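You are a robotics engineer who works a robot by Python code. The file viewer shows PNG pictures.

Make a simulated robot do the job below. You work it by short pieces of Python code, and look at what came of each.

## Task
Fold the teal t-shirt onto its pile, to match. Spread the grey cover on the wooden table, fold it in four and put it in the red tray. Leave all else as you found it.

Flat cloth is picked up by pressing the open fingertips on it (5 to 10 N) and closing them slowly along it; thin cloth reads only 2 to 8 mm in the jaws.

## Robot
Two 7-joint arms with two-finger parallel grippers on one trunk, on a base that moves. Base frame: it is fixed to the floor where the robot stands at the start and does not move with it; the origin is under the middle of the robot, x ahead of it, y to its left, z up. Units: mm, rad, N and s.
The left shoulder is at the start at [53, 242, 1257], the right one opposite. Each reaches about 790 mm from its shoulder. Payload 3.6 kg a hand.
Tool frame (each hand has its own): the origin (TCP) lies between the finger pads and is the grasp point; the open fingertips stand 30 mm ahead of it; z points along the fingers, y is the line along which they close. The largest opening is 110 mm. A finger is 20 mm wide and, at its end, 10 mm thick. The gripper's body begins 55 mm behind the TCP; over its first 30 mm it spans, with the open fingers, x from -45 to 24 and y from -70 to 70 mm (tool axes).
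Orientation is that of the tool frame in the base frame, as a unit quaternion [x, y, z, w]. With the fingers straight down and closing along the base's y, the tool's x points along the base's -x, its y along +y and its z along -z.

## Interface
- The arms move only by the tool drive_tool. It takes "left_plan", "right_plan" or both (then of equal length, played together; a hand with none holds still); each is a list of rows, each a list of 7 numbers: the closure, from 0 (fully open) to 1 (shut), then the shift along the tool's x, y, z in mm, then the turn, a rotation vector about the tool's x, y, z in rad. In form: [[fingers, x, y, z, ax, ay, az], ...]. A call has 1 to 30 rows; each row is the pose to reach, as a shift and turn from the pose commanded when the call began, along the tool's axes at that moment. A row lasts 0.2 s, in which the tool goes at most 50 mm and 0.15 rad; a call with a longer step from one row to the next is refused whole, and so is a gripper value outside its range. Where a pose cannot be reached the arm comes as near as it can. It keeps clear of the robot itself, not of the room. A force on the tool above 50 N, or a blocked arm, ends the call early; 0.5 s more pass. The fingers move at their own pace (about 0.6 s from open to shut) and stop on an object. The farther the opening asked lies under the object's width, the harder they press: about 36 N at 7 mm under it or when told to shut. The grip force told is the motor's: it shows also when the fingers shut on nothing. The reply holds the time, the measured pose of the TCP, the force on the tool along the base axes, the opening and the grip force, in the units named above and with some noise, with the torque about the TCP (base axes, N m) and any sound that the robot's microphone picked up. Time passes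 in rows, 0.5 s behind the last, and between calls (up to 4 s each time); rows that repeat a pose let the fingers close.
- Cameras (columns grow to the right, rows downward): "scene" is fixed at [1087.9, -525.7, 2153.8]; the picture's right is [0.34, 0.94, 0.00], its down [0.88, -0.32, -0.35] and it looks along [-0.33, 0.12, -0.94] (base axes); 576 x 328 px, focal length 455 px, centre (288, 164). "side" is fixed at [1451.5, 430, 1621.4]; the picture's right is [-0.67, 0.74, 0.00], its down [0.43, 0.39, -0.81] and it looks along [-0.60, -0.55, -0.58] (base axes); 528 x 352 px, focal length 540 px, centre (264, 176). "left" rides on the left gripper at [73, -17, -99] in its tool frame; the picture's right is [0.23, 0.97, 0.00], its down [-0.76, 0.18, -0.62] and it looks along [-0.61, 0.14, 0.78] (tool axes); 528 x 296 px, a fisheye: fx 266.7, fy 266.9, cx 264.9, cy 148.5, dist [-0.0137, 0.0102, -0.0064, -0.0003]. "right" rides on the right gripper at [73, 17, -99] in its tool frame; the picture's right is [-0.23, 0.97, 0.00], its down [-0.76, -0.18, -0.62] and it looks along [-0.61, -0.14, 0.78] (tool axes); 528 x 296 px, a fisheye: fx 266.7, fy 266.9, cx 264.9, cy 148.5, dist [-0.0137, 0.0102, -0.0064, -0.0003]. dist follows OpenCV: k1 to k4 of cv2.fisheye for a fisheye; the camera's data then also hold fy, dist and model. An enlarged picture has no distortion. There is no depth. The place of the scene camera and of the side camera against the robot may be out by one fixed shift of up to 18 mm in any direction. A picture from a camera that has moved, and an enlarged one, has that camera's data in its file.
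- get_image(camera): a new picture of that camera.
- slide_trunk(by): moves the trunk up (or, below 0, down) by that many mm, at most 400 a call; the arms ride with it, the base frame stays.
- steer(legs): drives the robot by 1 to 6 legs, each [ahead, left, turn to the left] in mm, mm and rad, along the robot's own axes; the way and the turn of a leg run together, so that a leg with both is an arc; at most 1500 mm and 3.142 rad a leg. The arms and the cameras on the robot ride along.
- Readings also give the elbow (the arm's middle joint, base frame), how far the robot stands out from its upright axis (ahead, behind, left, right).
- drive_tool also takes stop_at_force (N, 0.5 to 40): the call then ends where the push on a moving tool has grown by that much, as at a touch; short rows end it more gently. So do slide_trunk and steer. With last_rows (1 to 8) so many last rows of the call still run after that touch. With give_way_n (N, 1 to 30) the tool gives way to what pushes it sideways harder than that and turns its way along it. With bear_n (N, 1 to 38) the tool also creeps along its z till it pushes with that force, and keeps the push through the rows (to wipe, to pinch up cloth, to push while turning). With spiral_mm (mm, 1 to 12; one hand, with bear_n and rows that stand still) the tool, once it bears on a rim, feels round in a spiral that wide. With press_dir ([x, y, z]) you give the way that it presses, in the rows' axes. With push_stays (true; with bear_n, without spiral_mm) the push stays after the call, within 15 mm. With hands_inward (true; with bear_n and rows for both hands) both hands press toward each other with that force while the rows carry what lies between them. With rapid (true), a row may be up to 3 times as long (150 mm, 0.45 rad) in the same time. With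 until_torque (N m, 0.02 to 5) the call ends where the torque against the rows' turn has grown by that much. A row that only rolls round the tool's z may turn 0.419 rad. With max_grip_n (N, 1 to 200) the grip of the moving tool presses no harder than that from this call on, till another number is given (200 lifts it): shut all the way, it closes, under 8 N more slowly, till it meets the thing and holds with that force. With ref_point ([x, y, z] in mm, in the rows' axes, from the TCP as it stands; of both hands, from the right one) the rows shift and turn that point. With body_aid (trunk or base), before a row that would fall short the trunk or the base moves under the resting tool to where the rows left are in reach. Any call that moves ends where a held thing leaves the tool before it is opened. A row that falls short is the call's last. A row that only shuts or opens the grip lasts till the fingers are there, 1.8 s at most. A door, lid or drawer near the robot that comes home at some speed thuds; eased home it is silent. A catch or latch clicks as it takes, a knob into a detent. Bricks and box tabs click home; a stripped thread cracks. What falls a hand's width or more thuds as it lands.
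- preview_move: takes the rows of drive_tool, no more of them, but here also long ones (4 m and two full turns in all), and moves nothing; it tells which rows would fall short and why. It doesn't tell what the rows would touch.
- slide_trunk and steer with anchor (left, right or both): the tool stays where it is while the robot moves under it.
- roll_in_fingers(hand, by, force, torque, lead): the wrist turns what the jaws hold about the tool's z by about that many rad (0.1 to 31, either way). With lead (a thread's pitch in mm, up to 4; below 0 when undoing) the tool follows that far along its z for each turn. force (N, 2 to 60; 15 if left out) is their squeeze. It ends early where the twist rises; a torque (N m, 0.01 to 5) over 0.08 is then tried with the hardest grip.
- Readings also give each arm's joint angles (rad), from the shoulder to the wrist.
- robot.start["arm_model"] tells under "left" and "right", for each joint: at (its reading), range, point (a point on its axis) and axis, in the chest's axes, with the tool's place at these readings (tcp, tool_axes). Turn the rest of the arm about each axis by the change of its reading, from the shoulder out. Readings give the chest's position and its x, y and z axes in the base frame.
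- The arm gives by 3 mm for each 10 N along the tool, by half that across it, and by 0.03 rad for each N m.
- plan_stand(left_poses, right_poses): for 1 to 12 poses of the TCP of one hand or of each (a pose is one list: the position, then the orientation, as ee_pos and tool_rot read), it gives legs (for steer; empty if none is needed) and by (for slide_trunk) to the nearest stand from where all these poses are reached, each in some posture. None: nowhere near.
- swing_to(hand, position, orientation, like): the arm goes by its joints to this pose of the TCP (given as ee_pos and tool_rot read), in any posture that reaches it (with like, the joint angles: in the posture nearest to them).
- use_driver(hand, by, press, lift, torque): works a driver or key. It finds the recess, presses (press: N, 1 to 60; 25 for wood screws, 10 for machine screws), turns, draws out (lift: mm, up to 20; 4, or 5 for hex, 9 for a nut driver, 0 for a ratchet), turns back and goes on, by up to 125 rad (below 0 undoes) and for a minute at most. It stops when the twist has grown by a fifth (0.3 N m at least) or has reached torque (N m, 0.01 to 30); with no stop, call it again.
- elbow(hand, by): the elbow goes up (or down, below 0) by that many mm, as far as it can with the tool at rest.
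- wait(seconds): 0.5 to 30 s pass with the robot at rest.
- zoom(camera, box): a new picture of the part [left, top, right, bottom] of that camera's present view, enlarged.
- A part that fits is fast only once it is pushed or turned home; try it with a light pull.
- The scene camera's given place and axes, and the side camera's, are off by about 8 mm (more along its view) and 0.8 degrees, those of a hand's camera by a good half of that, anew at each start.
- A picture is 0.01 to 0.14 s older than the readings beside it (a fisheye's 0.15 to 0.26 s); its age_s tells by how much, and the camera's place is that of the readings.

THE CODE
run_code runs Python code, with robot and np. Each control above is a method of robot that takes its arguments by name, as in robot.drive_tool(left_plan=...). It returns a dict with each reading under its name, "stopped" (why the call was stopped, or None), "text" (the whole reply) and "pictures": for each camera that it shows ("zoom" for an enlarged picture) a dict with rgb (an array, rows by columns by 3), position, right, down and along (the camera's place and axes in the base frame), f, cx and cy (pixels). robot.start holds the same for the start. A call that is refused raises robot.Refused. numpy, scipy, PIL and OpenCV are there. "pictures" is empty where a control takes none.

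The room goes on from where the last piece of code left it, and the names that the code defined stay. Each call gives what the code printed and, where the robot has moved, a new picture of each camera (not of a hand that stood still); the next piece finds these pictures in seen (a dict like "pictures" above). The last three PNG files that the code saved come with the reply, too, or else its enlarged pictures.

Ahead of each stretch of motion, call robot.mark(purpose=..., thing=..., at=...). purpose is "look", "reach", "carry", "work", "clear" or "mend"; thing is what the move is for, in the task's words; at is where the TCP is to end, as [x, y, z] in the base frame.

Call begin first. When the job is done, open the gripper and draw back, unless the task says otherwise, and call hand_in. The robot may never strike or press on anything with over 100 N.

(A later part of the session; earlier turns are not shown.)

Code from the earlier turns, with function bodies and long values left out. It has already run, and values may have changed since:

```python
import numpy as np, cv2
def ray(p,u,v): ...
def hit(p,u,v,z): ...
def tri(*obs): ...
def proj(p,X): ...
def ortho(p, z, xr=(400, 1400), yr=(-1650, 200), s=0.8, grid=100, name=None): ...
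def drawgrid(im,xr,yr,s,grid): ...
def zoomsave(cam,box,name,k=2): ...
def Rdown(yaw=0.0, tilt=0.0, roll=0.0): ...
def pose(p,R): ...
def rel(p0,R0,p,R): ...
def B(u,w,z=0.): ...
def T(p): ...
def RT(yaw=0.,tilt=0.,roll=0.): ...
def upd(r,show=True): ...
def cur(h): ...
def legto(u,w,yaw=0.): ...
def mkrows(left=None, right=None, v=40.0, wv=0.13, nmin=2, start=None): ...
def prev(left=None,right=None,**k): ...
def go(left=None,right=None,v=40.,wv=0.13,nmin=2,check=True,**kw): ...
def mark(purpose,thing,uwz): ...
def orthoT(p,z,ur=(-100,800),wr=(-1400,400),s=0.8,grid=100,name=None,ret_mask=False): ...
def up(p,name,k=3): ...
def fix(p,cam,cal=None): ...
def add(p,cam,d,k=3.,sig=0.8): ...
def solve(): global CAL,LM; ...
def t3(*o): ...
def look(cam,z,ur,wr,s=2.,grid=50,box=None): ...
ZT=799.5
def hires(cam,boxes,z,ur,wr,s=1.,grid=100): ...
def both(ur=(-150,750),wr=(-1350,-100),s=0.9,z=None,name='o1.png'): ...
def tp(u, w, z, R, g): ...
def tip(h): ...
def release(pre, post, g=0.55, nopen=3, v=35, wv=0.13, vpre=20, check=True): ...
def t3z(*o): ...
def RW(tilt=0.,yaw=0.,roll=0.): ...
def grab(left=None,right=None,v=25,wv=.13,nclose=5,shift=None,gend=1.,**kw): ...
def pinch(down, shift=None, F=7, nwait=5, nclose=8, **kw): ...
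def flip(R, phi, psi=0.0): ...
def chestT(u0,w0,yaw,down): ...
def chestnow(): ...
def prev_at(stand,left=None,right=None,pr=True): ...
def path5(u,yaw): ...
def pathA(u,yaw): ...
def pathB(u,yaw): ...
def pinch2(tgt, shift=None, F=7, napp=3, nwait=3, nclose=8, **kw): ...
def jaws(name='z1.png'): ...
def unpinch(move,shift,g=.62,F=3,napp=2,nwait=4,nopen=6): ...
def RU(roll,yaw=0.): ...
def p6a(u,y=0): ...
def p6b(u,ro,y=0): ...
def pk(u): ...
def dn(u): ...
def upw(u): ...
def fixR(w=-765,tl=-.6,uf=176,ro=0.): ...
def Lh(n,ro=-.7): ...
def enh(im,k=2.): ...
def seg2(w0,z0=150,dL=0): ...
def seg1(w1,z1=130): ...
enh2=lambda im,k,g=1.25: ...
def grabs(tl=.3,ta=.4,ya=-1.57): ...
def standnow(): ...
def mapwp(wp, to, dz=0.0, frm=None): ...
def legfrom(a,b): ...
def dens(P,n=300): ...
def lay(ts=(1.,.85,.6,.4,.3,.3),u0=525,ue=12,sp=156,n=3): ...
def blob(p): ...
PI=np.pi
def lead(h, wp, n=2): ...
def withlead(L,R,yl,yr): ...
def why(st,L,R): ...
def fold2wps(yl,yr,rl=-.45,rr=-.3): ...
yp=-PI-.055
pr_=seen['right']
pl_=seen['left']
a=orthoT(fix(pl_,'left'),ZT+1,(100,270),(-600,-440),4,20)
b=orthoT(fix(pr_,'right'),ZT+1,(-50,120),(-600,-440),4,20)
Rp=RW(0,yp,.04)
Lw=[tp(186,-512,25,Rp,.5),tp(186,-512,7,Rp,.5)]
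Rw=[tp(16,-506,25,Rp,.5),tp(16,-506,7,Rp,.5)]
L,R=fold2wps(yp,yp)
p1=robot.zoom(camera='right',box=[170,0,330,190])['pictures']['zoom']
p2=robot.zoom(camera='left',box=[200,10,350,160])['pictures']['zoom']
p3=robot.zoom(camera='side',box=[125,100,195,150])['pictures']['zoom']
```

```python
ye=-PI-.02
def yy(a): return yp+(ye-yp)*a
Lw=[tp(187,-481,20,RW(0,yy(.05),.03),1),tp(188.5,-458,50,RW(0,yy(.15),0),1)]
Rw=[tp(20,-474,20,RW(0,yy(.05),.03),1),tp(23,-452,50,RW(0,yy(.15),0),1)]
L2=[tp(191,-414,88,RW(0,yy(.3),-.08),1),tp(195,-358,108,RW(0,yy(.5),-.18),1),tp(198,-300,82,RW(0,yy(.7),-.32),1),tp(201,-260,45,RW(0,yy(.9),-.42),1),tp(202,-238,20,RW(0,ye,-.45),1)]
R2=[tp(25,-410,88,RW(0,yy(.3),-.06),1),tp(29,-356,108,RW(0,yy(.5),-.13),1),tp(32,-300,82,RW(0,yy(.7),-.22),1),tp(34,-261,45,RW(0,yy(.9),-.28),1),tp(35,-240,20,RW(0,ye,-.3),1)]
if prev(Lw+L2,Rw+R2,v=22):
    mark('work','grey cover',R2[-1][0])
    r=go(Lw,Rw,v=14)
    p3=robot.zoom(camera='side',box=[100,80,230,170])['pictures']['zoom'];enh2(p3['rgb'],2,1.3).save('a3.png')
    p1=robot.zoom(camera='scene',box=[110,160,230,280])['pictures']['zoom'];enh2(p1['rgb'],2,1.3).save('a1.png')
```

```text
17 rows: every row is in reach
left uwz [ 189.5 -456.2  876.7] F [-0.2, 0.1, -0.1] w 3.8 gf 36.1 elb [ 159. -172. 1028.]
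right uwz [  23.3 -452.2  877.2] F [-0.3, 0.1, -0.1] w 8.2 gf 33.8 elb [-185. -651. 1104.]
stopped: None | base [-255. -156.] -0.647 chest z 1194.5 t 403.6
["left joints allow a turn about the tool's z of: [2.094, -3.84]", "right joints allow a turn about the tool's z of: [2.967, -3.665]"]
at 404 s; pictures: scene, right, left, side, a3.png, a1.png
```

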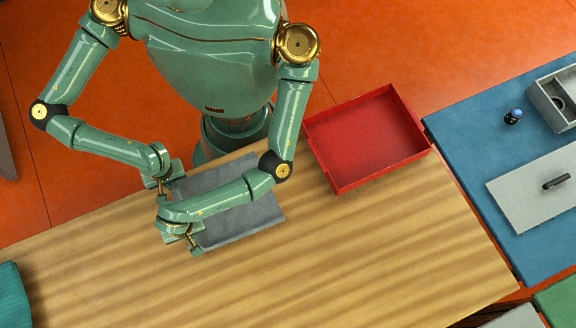

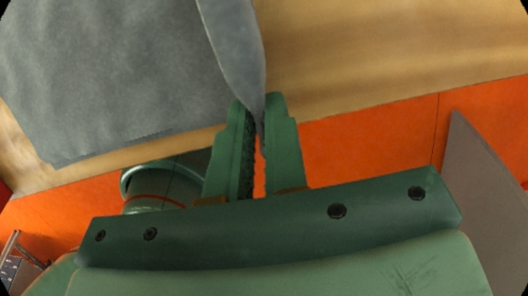

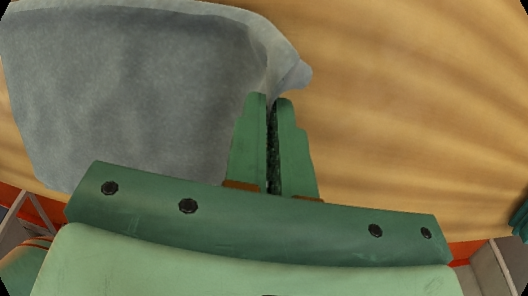

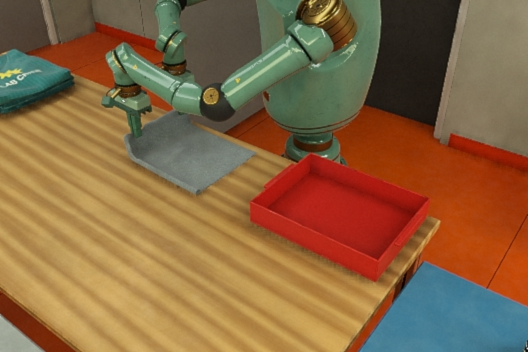

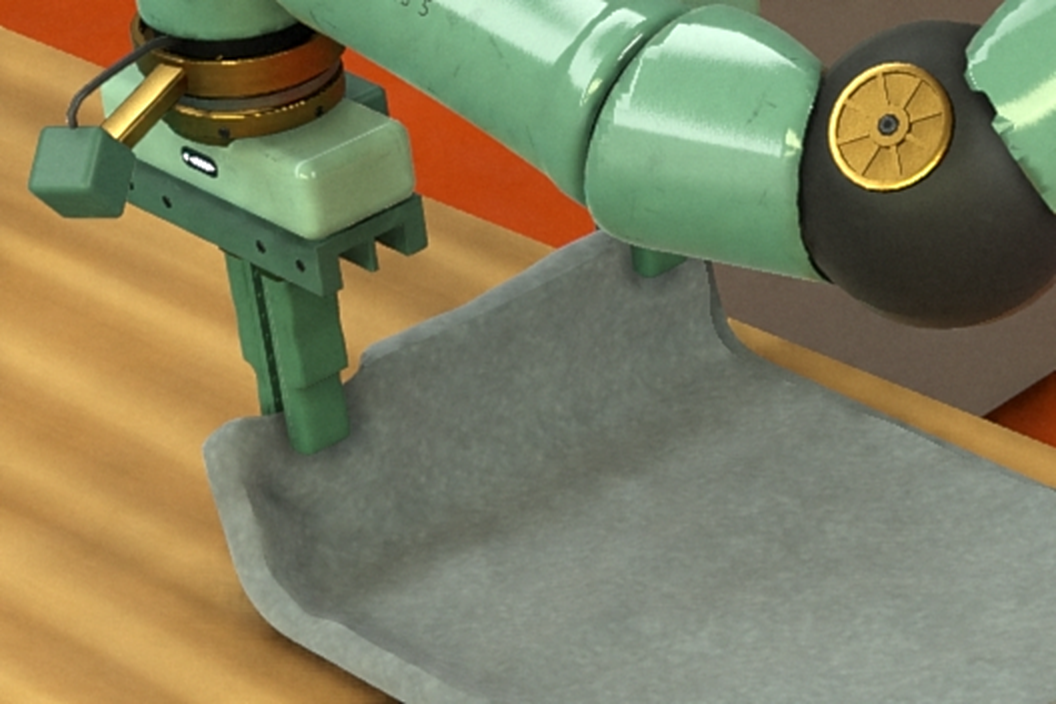

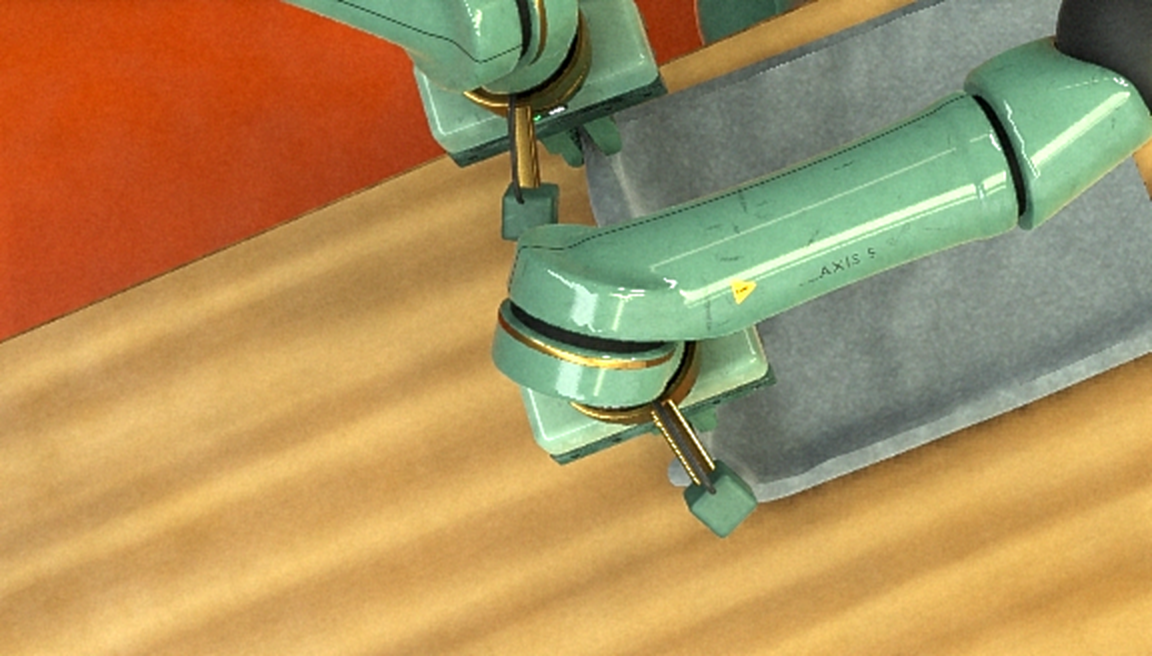

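```python
L2[-1]=tp(202,-246,29,RW(0,ye,-.45),1);R2[-1]=tp(35,-247,29,RW(0,ye,-.3),1)
L2[-2]=tp(200,-266,52,RW(0,yy(.9),-.4),1);R2[-2]=tp(33.5,-267,52,RW(0,yy(.9),-.27),1)
if prev(L2,R2,v=20):
    r=go(L2,R2,v=20)
    print(tip('left'),tip('right'))
    p3=robot.zoom(camera='side',box=[140,100,290,215])['pictures']['zoom'];enh2(p3['rgb'],2,1.3).save('a3.png')
    p1=robot.zoom(camera='scene',box=[180,135,310,265])['pictures']['zoom'];enh2(p1['rgb'],2,1.3).save('a1.png')
```

```text
15 rows: every row is in reach
left uwz [ 200.6 -232.8  855.1] F [-0.5, -0.2, -0.1] w 3.6 gf 36.1 elb [122. 123. 966.]
right uwz [  33.7 -237.4  856. ] F [0.1, -0.1, -0.2] w 8.0 gf 33.4 elb [ -44. -450. 1110.]
stopped: None | base [-254. -156.] -0.647 chest z 1194.7 t 407.2
["left joints allow a turn about the tool's z of: [1.745, -4.363]", "right joints allow a turn about the tool's z of: [2.443, -3.84]"]
[ 200.9 -245.8   28.6] [  33.6 -246.3   27.8]
at 407 s; pictures: scene, right, left, side, a3.png, a1.png
```

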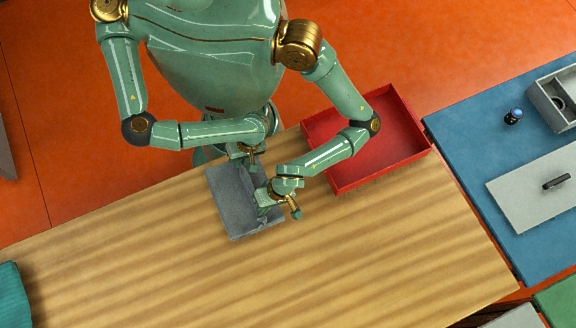

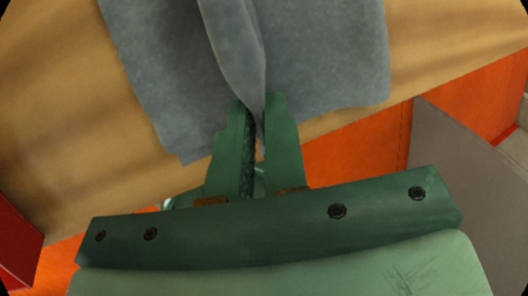

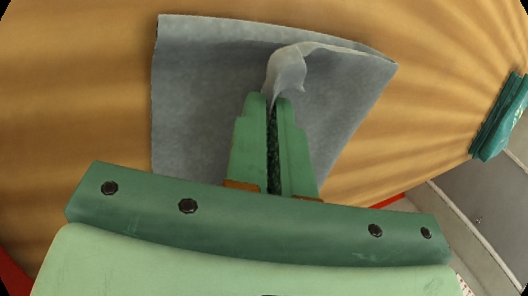

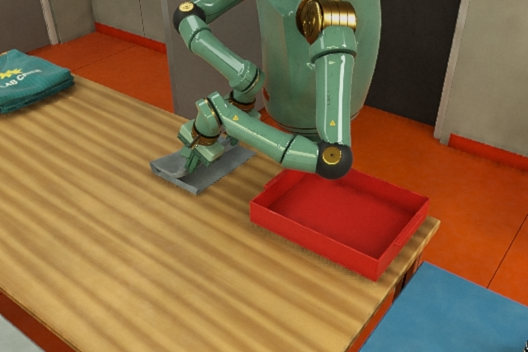

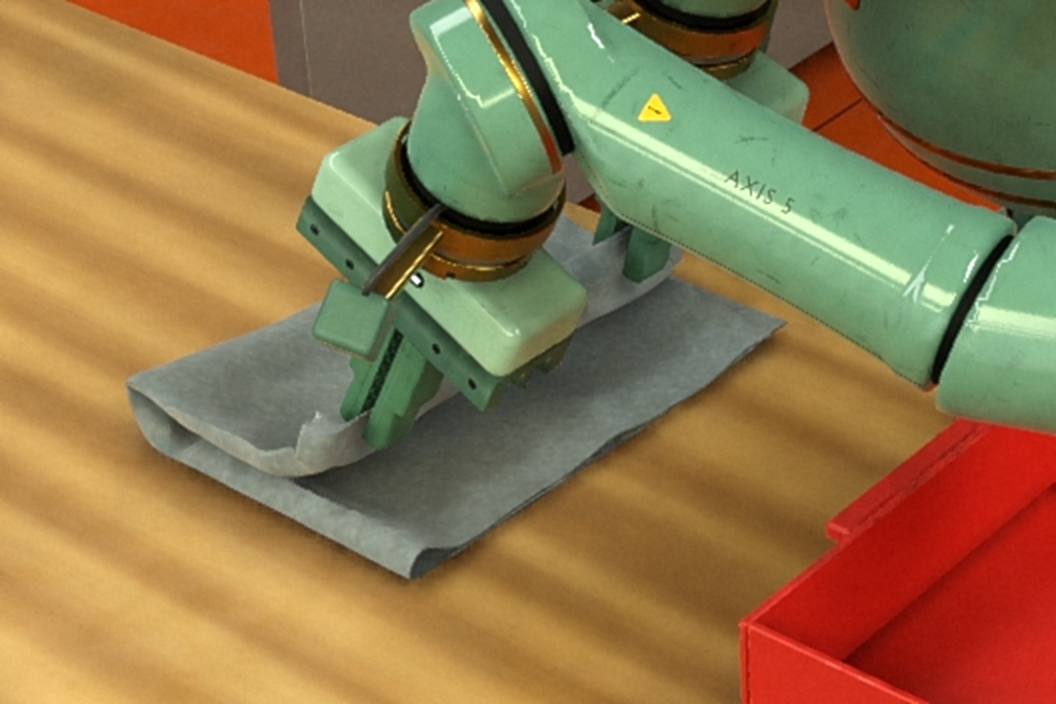

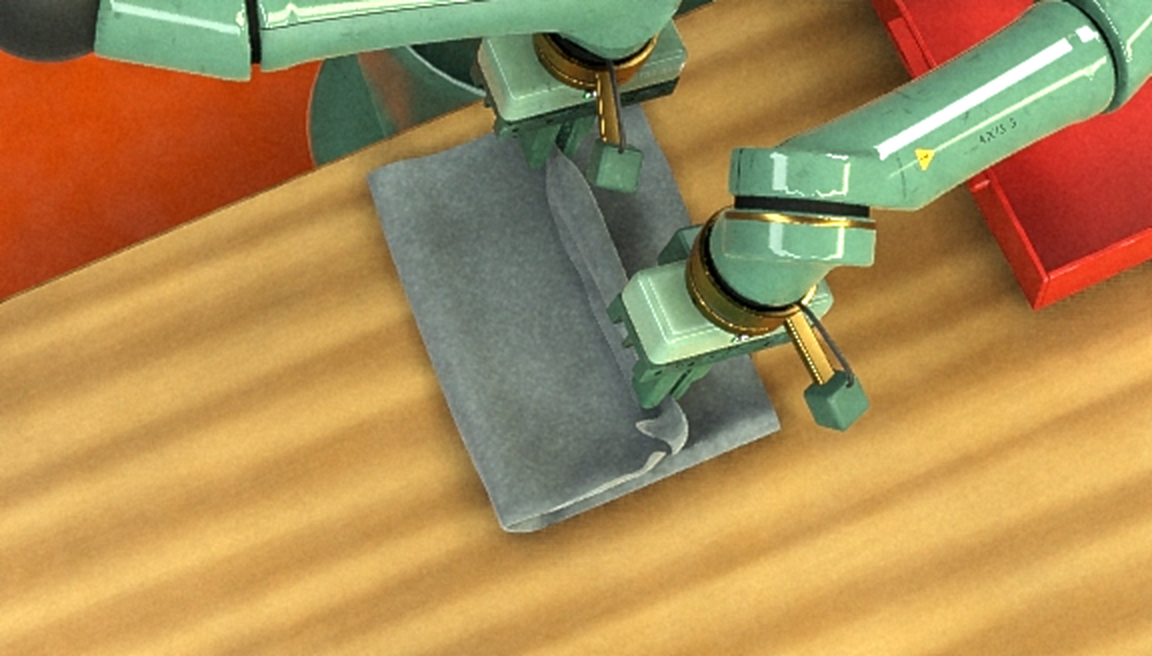

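```python
a,ps=look('scene',ZT+8,(-40,280),(-420,-140),2.6,20,[180,135,310,265])
b=orthoT(fix(seen['left'],'left'),ZT+8,(-40,280),(-420,-140),2.6,20)
c=orthoT(fix(seen['right'],'right'),ZT+5,(-40,280),(-420,-140),2.6,20)
enh2(a,1,1.2).save('a1.png');enh2(np.hstack([b,c]),1,1.2).save('a2.png')
```

```text
at 407 s; pictures: a1.png, a2.png
```

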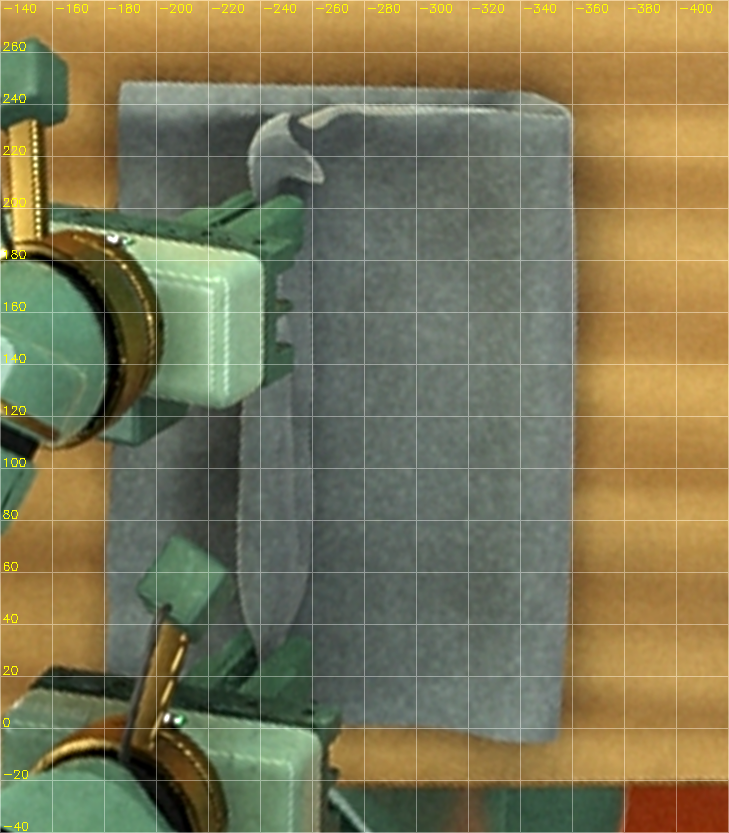

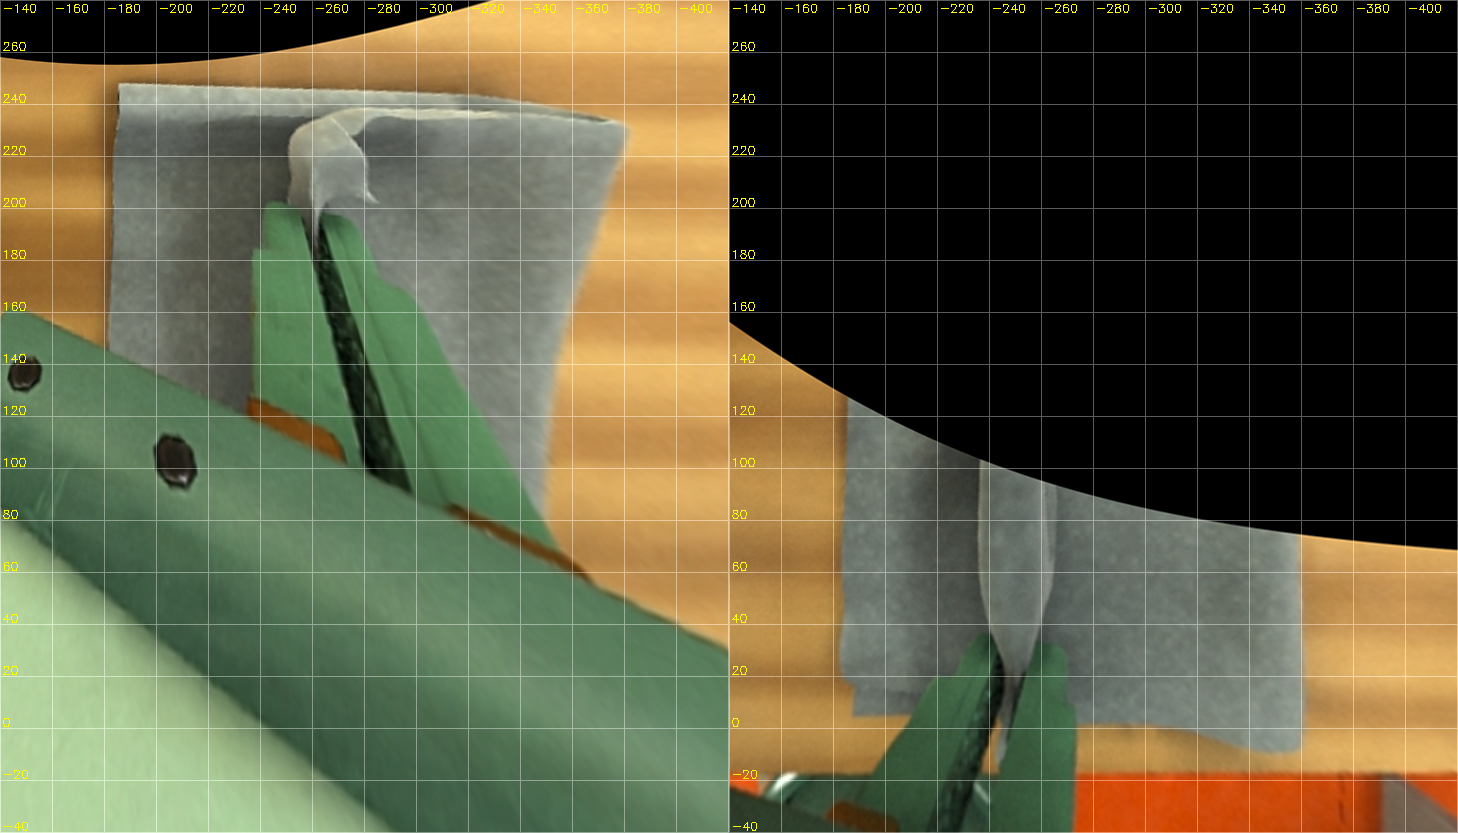

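```python
pre={'left':[tp(204,-229,20,RW(0,ye,-.4),1)],'right':[tp(36,-231,18,RW(0,ye,-.25),1)]}
Lw=[pre['left'][0],tp(204,-220,22,RW(0,ye,-.3),.75),tp(204,-203,24,RW(0,ye,-.15),.45),tp(204,-190,27,RW(0,ye,-.08),.4)]
Rw=[pre['right'][0],tp(36,-221,20,RW(0,ye,-.2),.73),tp(36,-204,22,RW(0,ye,-.1),.45),tp(36,-190,25,RW(0,ye,-.06),.4)]
if prev(Lw,Rw,v=6,wv=.06):
    mark('clear','grey cover',Rw[-1][0])
    r=go(Lw,Rw,v=6,wv=.06)
    print(tip('left'),tip('right'))
    p3=robot.zoom(camera='side',box=[140,100,290,215])['pictures']['zoom'];enh2(p3['rgb'],2,1.3).save('a3.png')
    p1=robot.zoom(camera='scene',box=[180,135,310,265])['pictures']['zoom'];enh2(p1['rgb'],2,1.3).save('a1.png')
```

```text
11 rows: every row is in reach
left uwz [ 204.4 -188.2  856.3] F [-0.4, -0.1, 0.0] w 66.6 gf 0.1 elb [165. 110. 999.]
right uwz [  35.6 -188.5  854.1] F [-0.4, 0.0, 0.0] w 66.8 gf 0.0 elb [ -54. -449. 1080.]
stopped: None | base [-254. -156.] -0.647 chest z 1194.9 t 410.5
["left joints allow a turn about the tool's z of: [2.094, -3.84]", "right joints allow a turn about the tool's z of: [2.443, -4.014]"]
[ 204.3 -190.7   26.9] [  35.6 -190.4   24.7]
at 411 s; pictures: scene, right, left, side, a3.png, a1.png
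```

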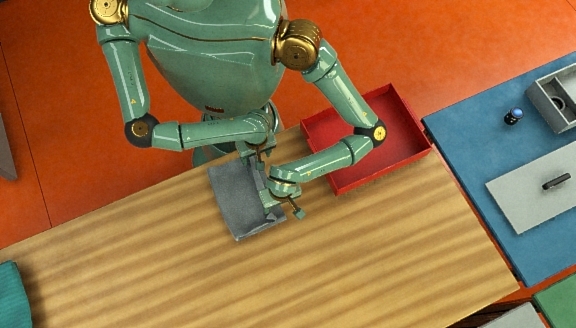

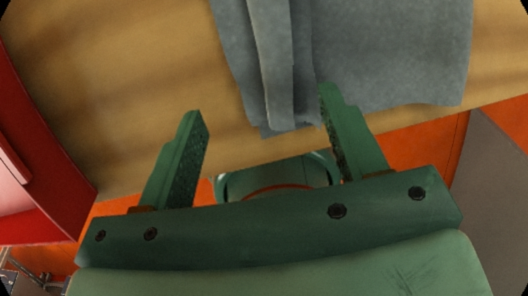

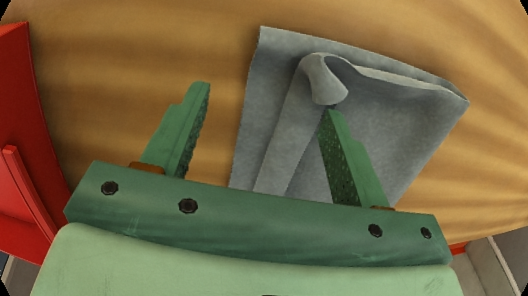

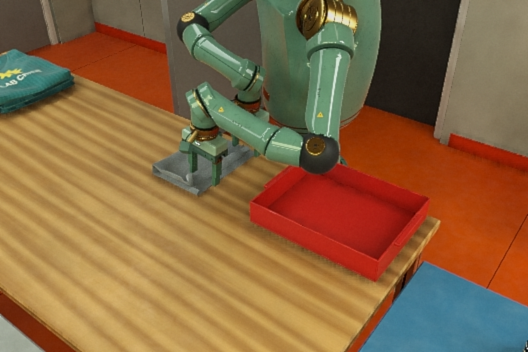

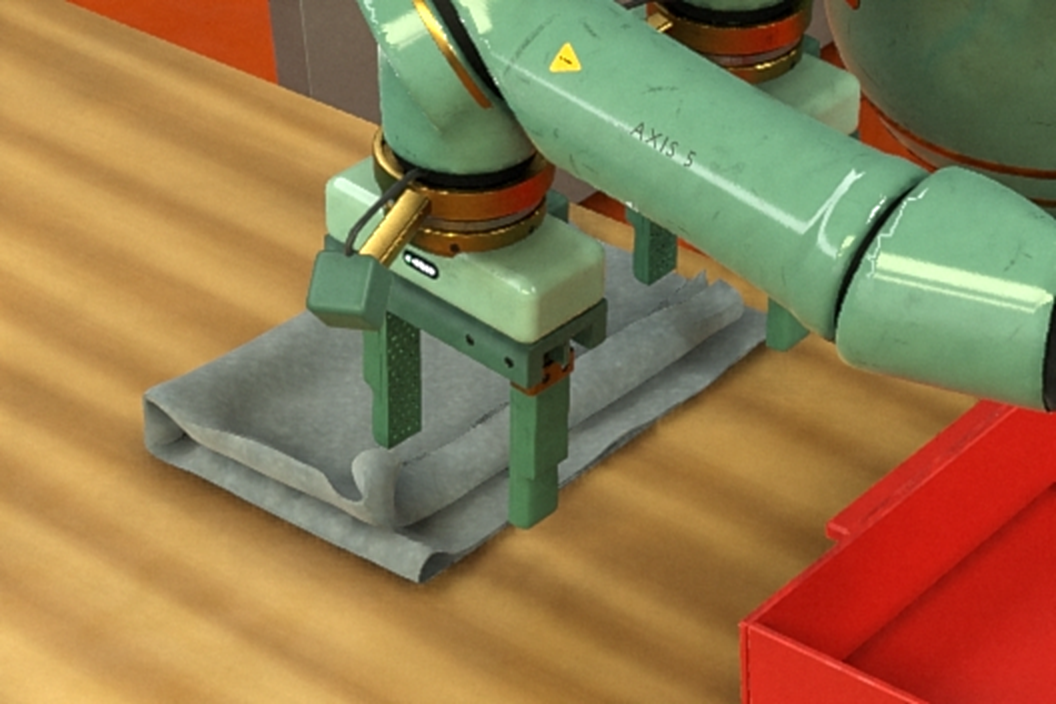

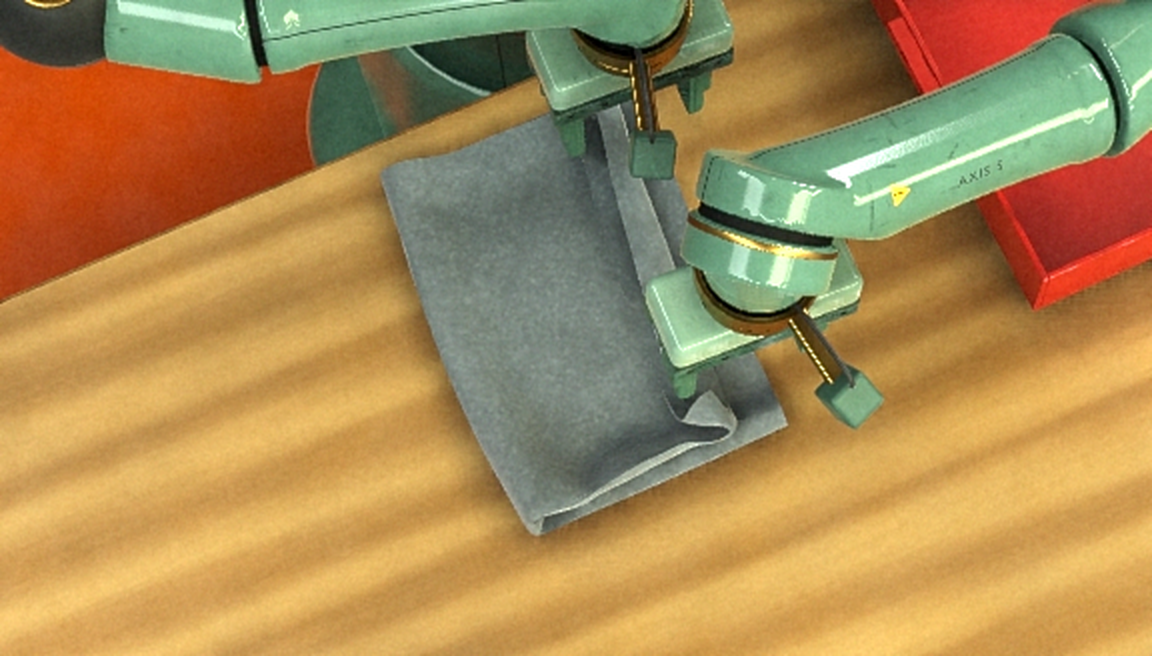

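```python
p1=robot.zoom(camera='right',box=[200,30,360,160])['pictures']['zoom']
p2=robot.zoom(camera='left',box=[230,15,400,150])['pictures']['zoom']
p3=robot.zoom(camera='side',box=[180,150,225,195])['pictures']['zoom']
p4=robot.zoom(camera='side',box=[215,130,260,175])['pictures']['zoom']
enh2(p1['rgb'],2,1.5).save('a1.png');enh2(p2['rgb'],2,1.4).save('a2.png');enh2(np.hstack([p3['rgb'],p4['rgb']]),1.3,1.5).save('a3.png')
```

```text
at 411 s; pictures: a1.png, a2.png, a3.png
```

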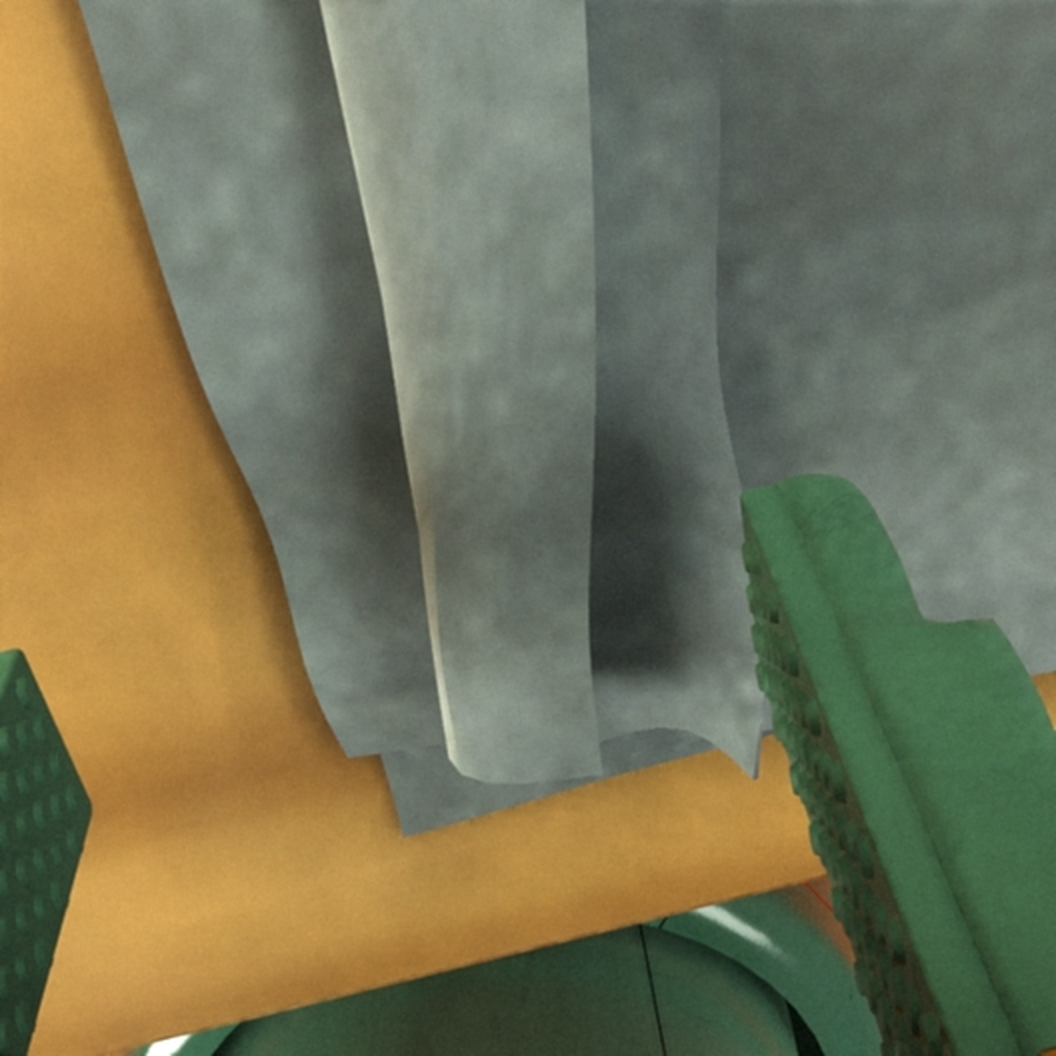

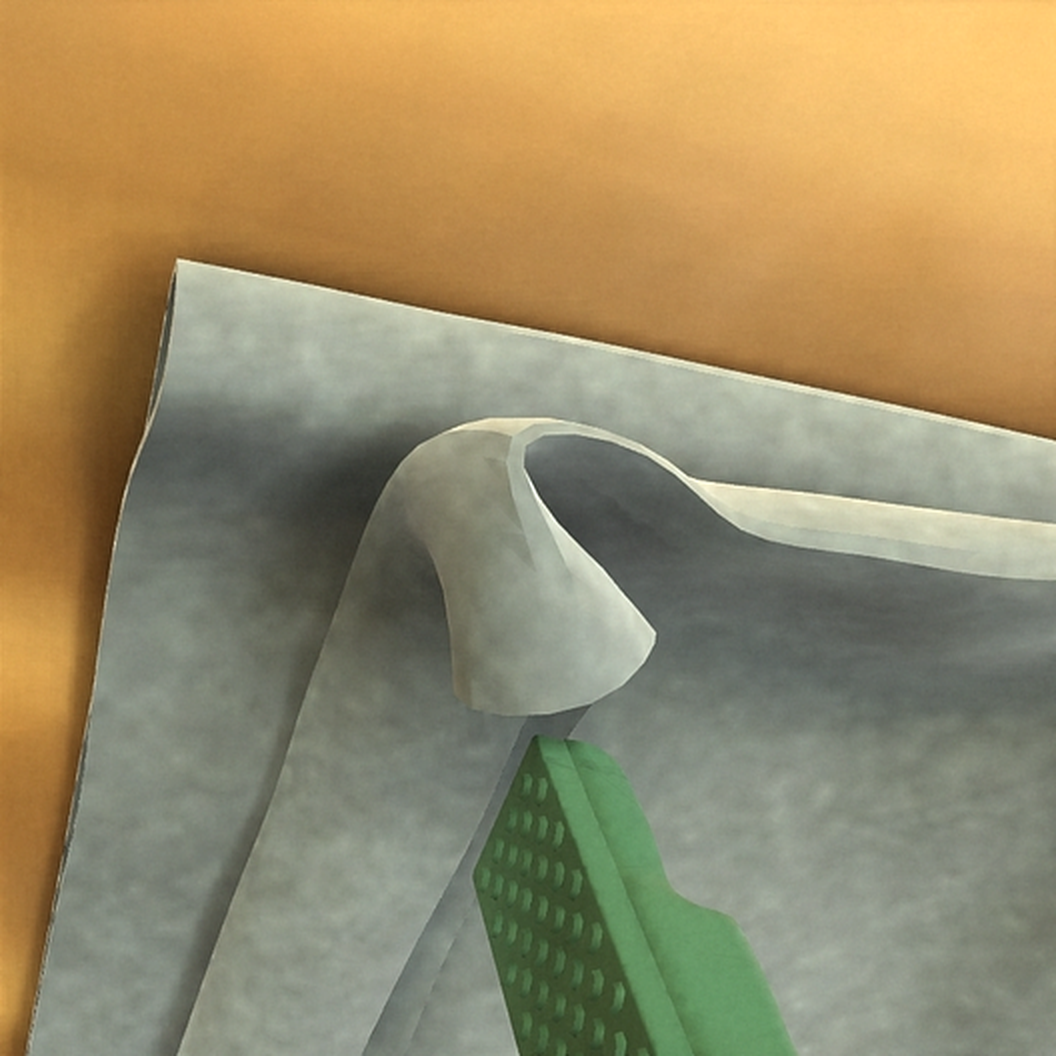

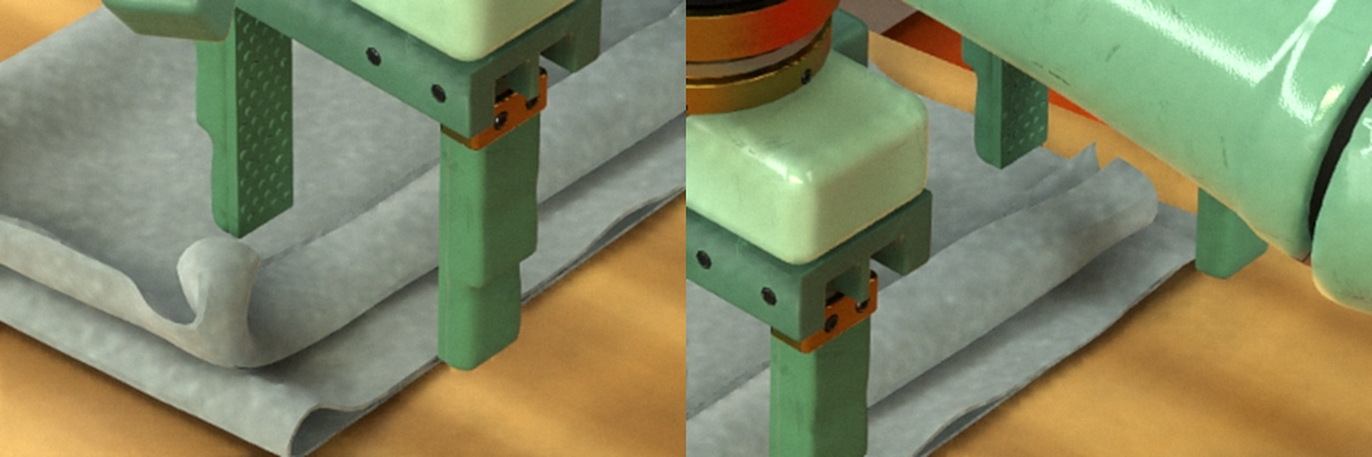

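```python
p5=robot.zoom(camera='scene',box=[235,150,300,240])['pictures']['zoom']
print(p1['rgb'].shape,p3['rgb'].shape,p5['rgb'].shape)
print('inner near corner',t3z((p1,'right',755,775,2),(p4,'side',1095-686,143,1.3)))
print('outer near corner',t3z((p1,'right',600,775,2),(p4,'side',1113-686,158,1.3)))
print('2nd layer corner',t3z((p1,'right',348,755,2),(p4,'side',1210-686,222,1.3)))
print('tube tip',t3z((p2,'left',655,632,2),(p3,'side',178,268,1.3)))
print('lower loop',t3z((p2,'left',177,260,2),(p3,'side',290,440,1.3)))
enh2(p5['rgb'],2,1.5).save('a1.png')
b=orthoT(fix(seen['left'],'left'),ZT+10,(120,270),(-280,-150),4,20)
c=orthoT(fix(seen['right'],'right'),ZT+8,(-30,120),(-280,-150),4,20)
enh2(np.hstack([b,c]),1,1.3).save('a2.png')
```

```text
(528, 528, 3) (352, 528, 3) (328, 576, 3)
inner near corner (array([   6., -226.,   13.]), [0.4, 0.4])
outer near corner (array([  17., -209.,   20.]), [1.1, 1.1])
2nd layer corner (array([  15., -181.,    6.]), [2.4, 2.4])
tube tip (array([ 224., -238.,   20.]), [1.1, 1.1])
lower loop (array([ 248., -180.,    7.]), [0.3, 0.3])
at 411 s; pictures: a1.png, a2.png
```

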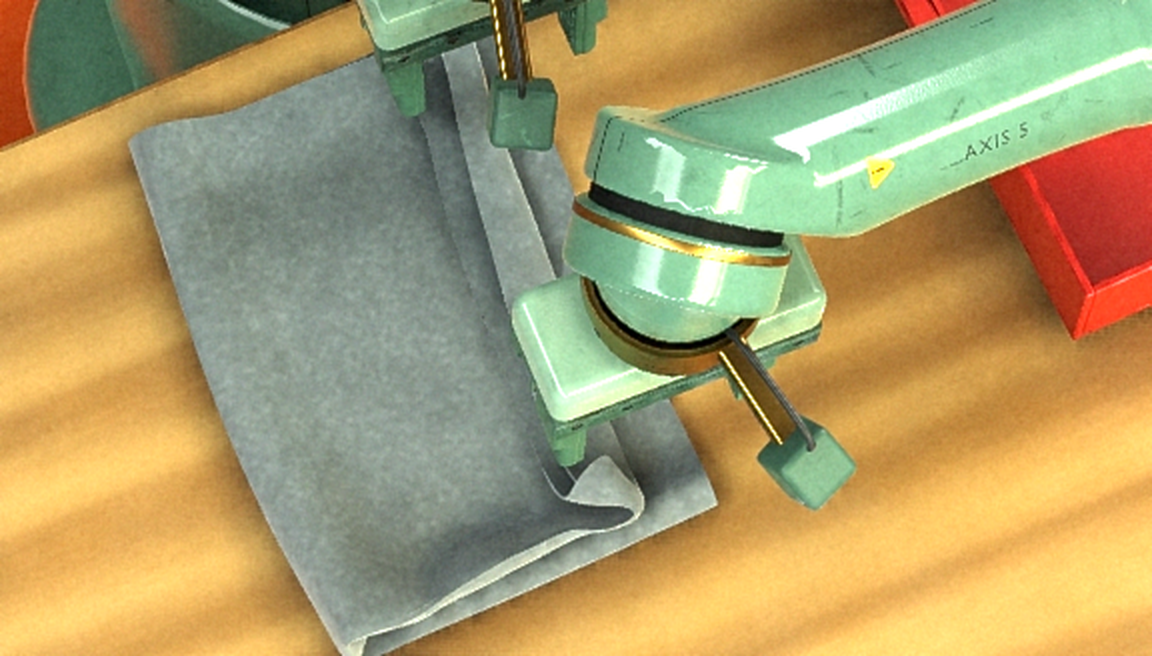

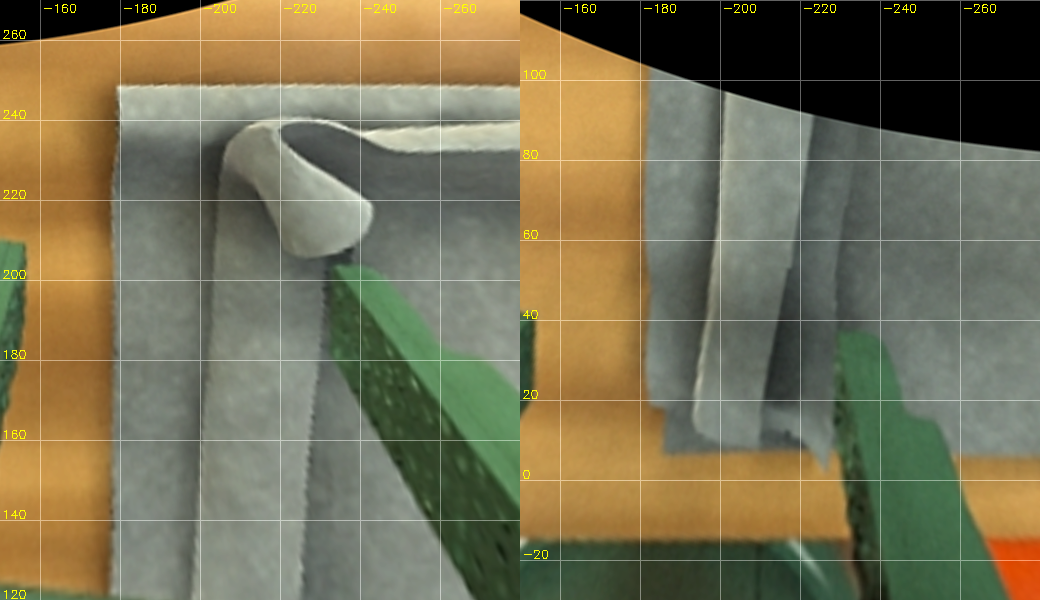

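```python
Rs=RW(0,ye,.04)
Lw=[tp(206,-214,28,RW(0,ye,0),.4),tp(214,-216,13,Rs,.4),tp(214,-195,11,Rs,.4),tp(212,-165,9,Rs,.48),tp(210,-150,12,Rs,.56)]
Rw=[tp(28,-208,23,RW(0,ye,0),.4),tp(20,-208,8.5,Rs,.4),tp(20,-190,7.5,Rs,.4),tp(22,-163,7,Rs,.48),tp(24,-150,10,Rs,.56)]
if prev(Lw,Rw,v=8):
    mark('mend','grey cover',Rw[-1][0])
    r=go(Lw,Rw,v=8)
    print(tip('left'),tip('right'))
    p3=robot.zoom(camera='side',box=[140,100,290,215])['pictures']['zoom'];enh2(p3['rgb'],2,1.3).save('a3.png')
    p1=robot.zoom(camera='scene',box=[180,135,310,265])['pictures']['zoom'];enh2(p1['rgb'],2,1.3).save('a1.png')
```

```text
18 rows: every row is in reach
left uwz [ 210.1 -151.4  841.1] F [-0.1, -0.1, -0.2] w 47.7 gf 0.0 elb [ 167.  126. 1011.]
right uwz [  24.1 -152.3  839.5] F [-0.4, -0.3, -0.2] w 50.0 gf 0.3 elb [ -62. -434. 1057.]
stopped: None | base [-254. -156.] -0.647 chest z 1194.5 t 415.0
["left joints allow a turn about the tool's z of: [2.094, -3.84]", "right joints allow a turn about the tool's z of: [2.269, -4.014]"]
[ 210.  -150.1   11.6] [  24.  -151.2   10. ]
at 415 s; pictures: scene, right, left, side, a3.png, a1.png
```

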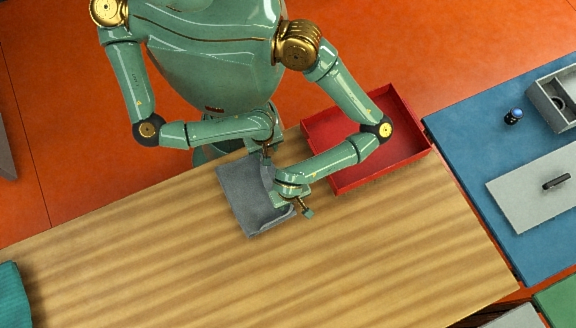

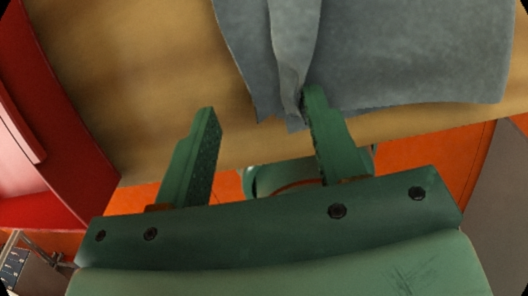

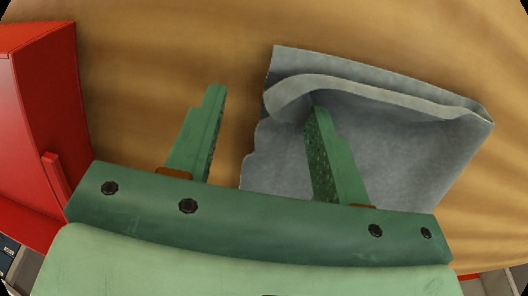

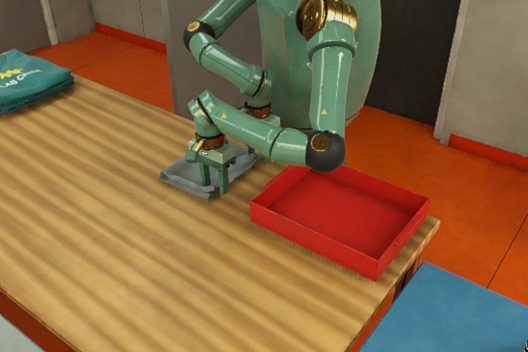

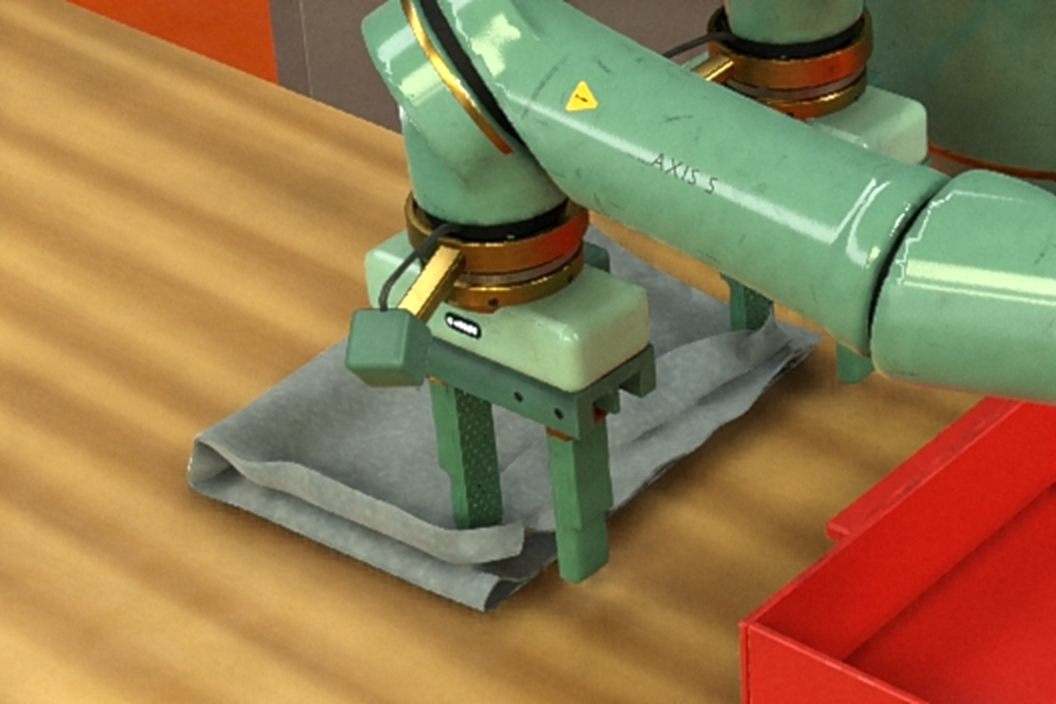

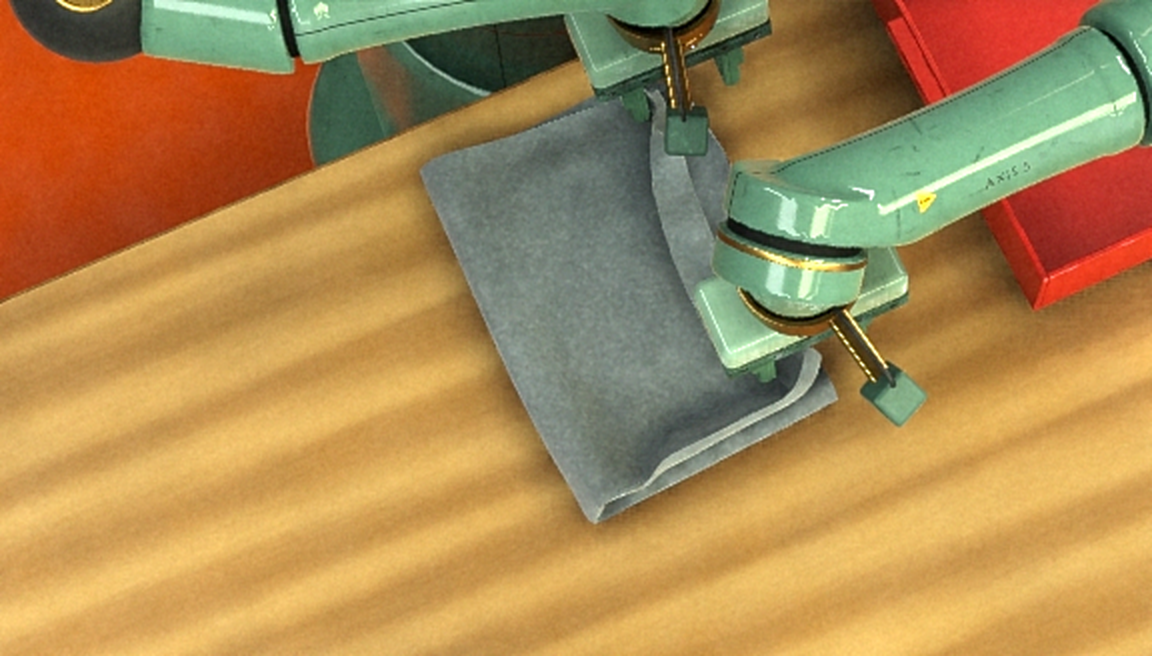

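```python
p1=robot.zoom(camera='right',box=[190,0,360,150])['pictures']['zoom']
p2=robot.zoom(camera='left',box=[220,30,400,200])['pictures']['zoom']
p4=robot.zoom(camera='side',box=[200,130,266,185])['pictures']['zoom']
enh2(p1['rgb'],2,1.6).save('a1.png');enh2(p2['rgb'],1.6,1.4).save('a2.png');enh2(p4['rgb'],2.2,1.6).save('a3.png')
```

```text
at 415 s; pictures: a1.png, a2.png, a3.png
```

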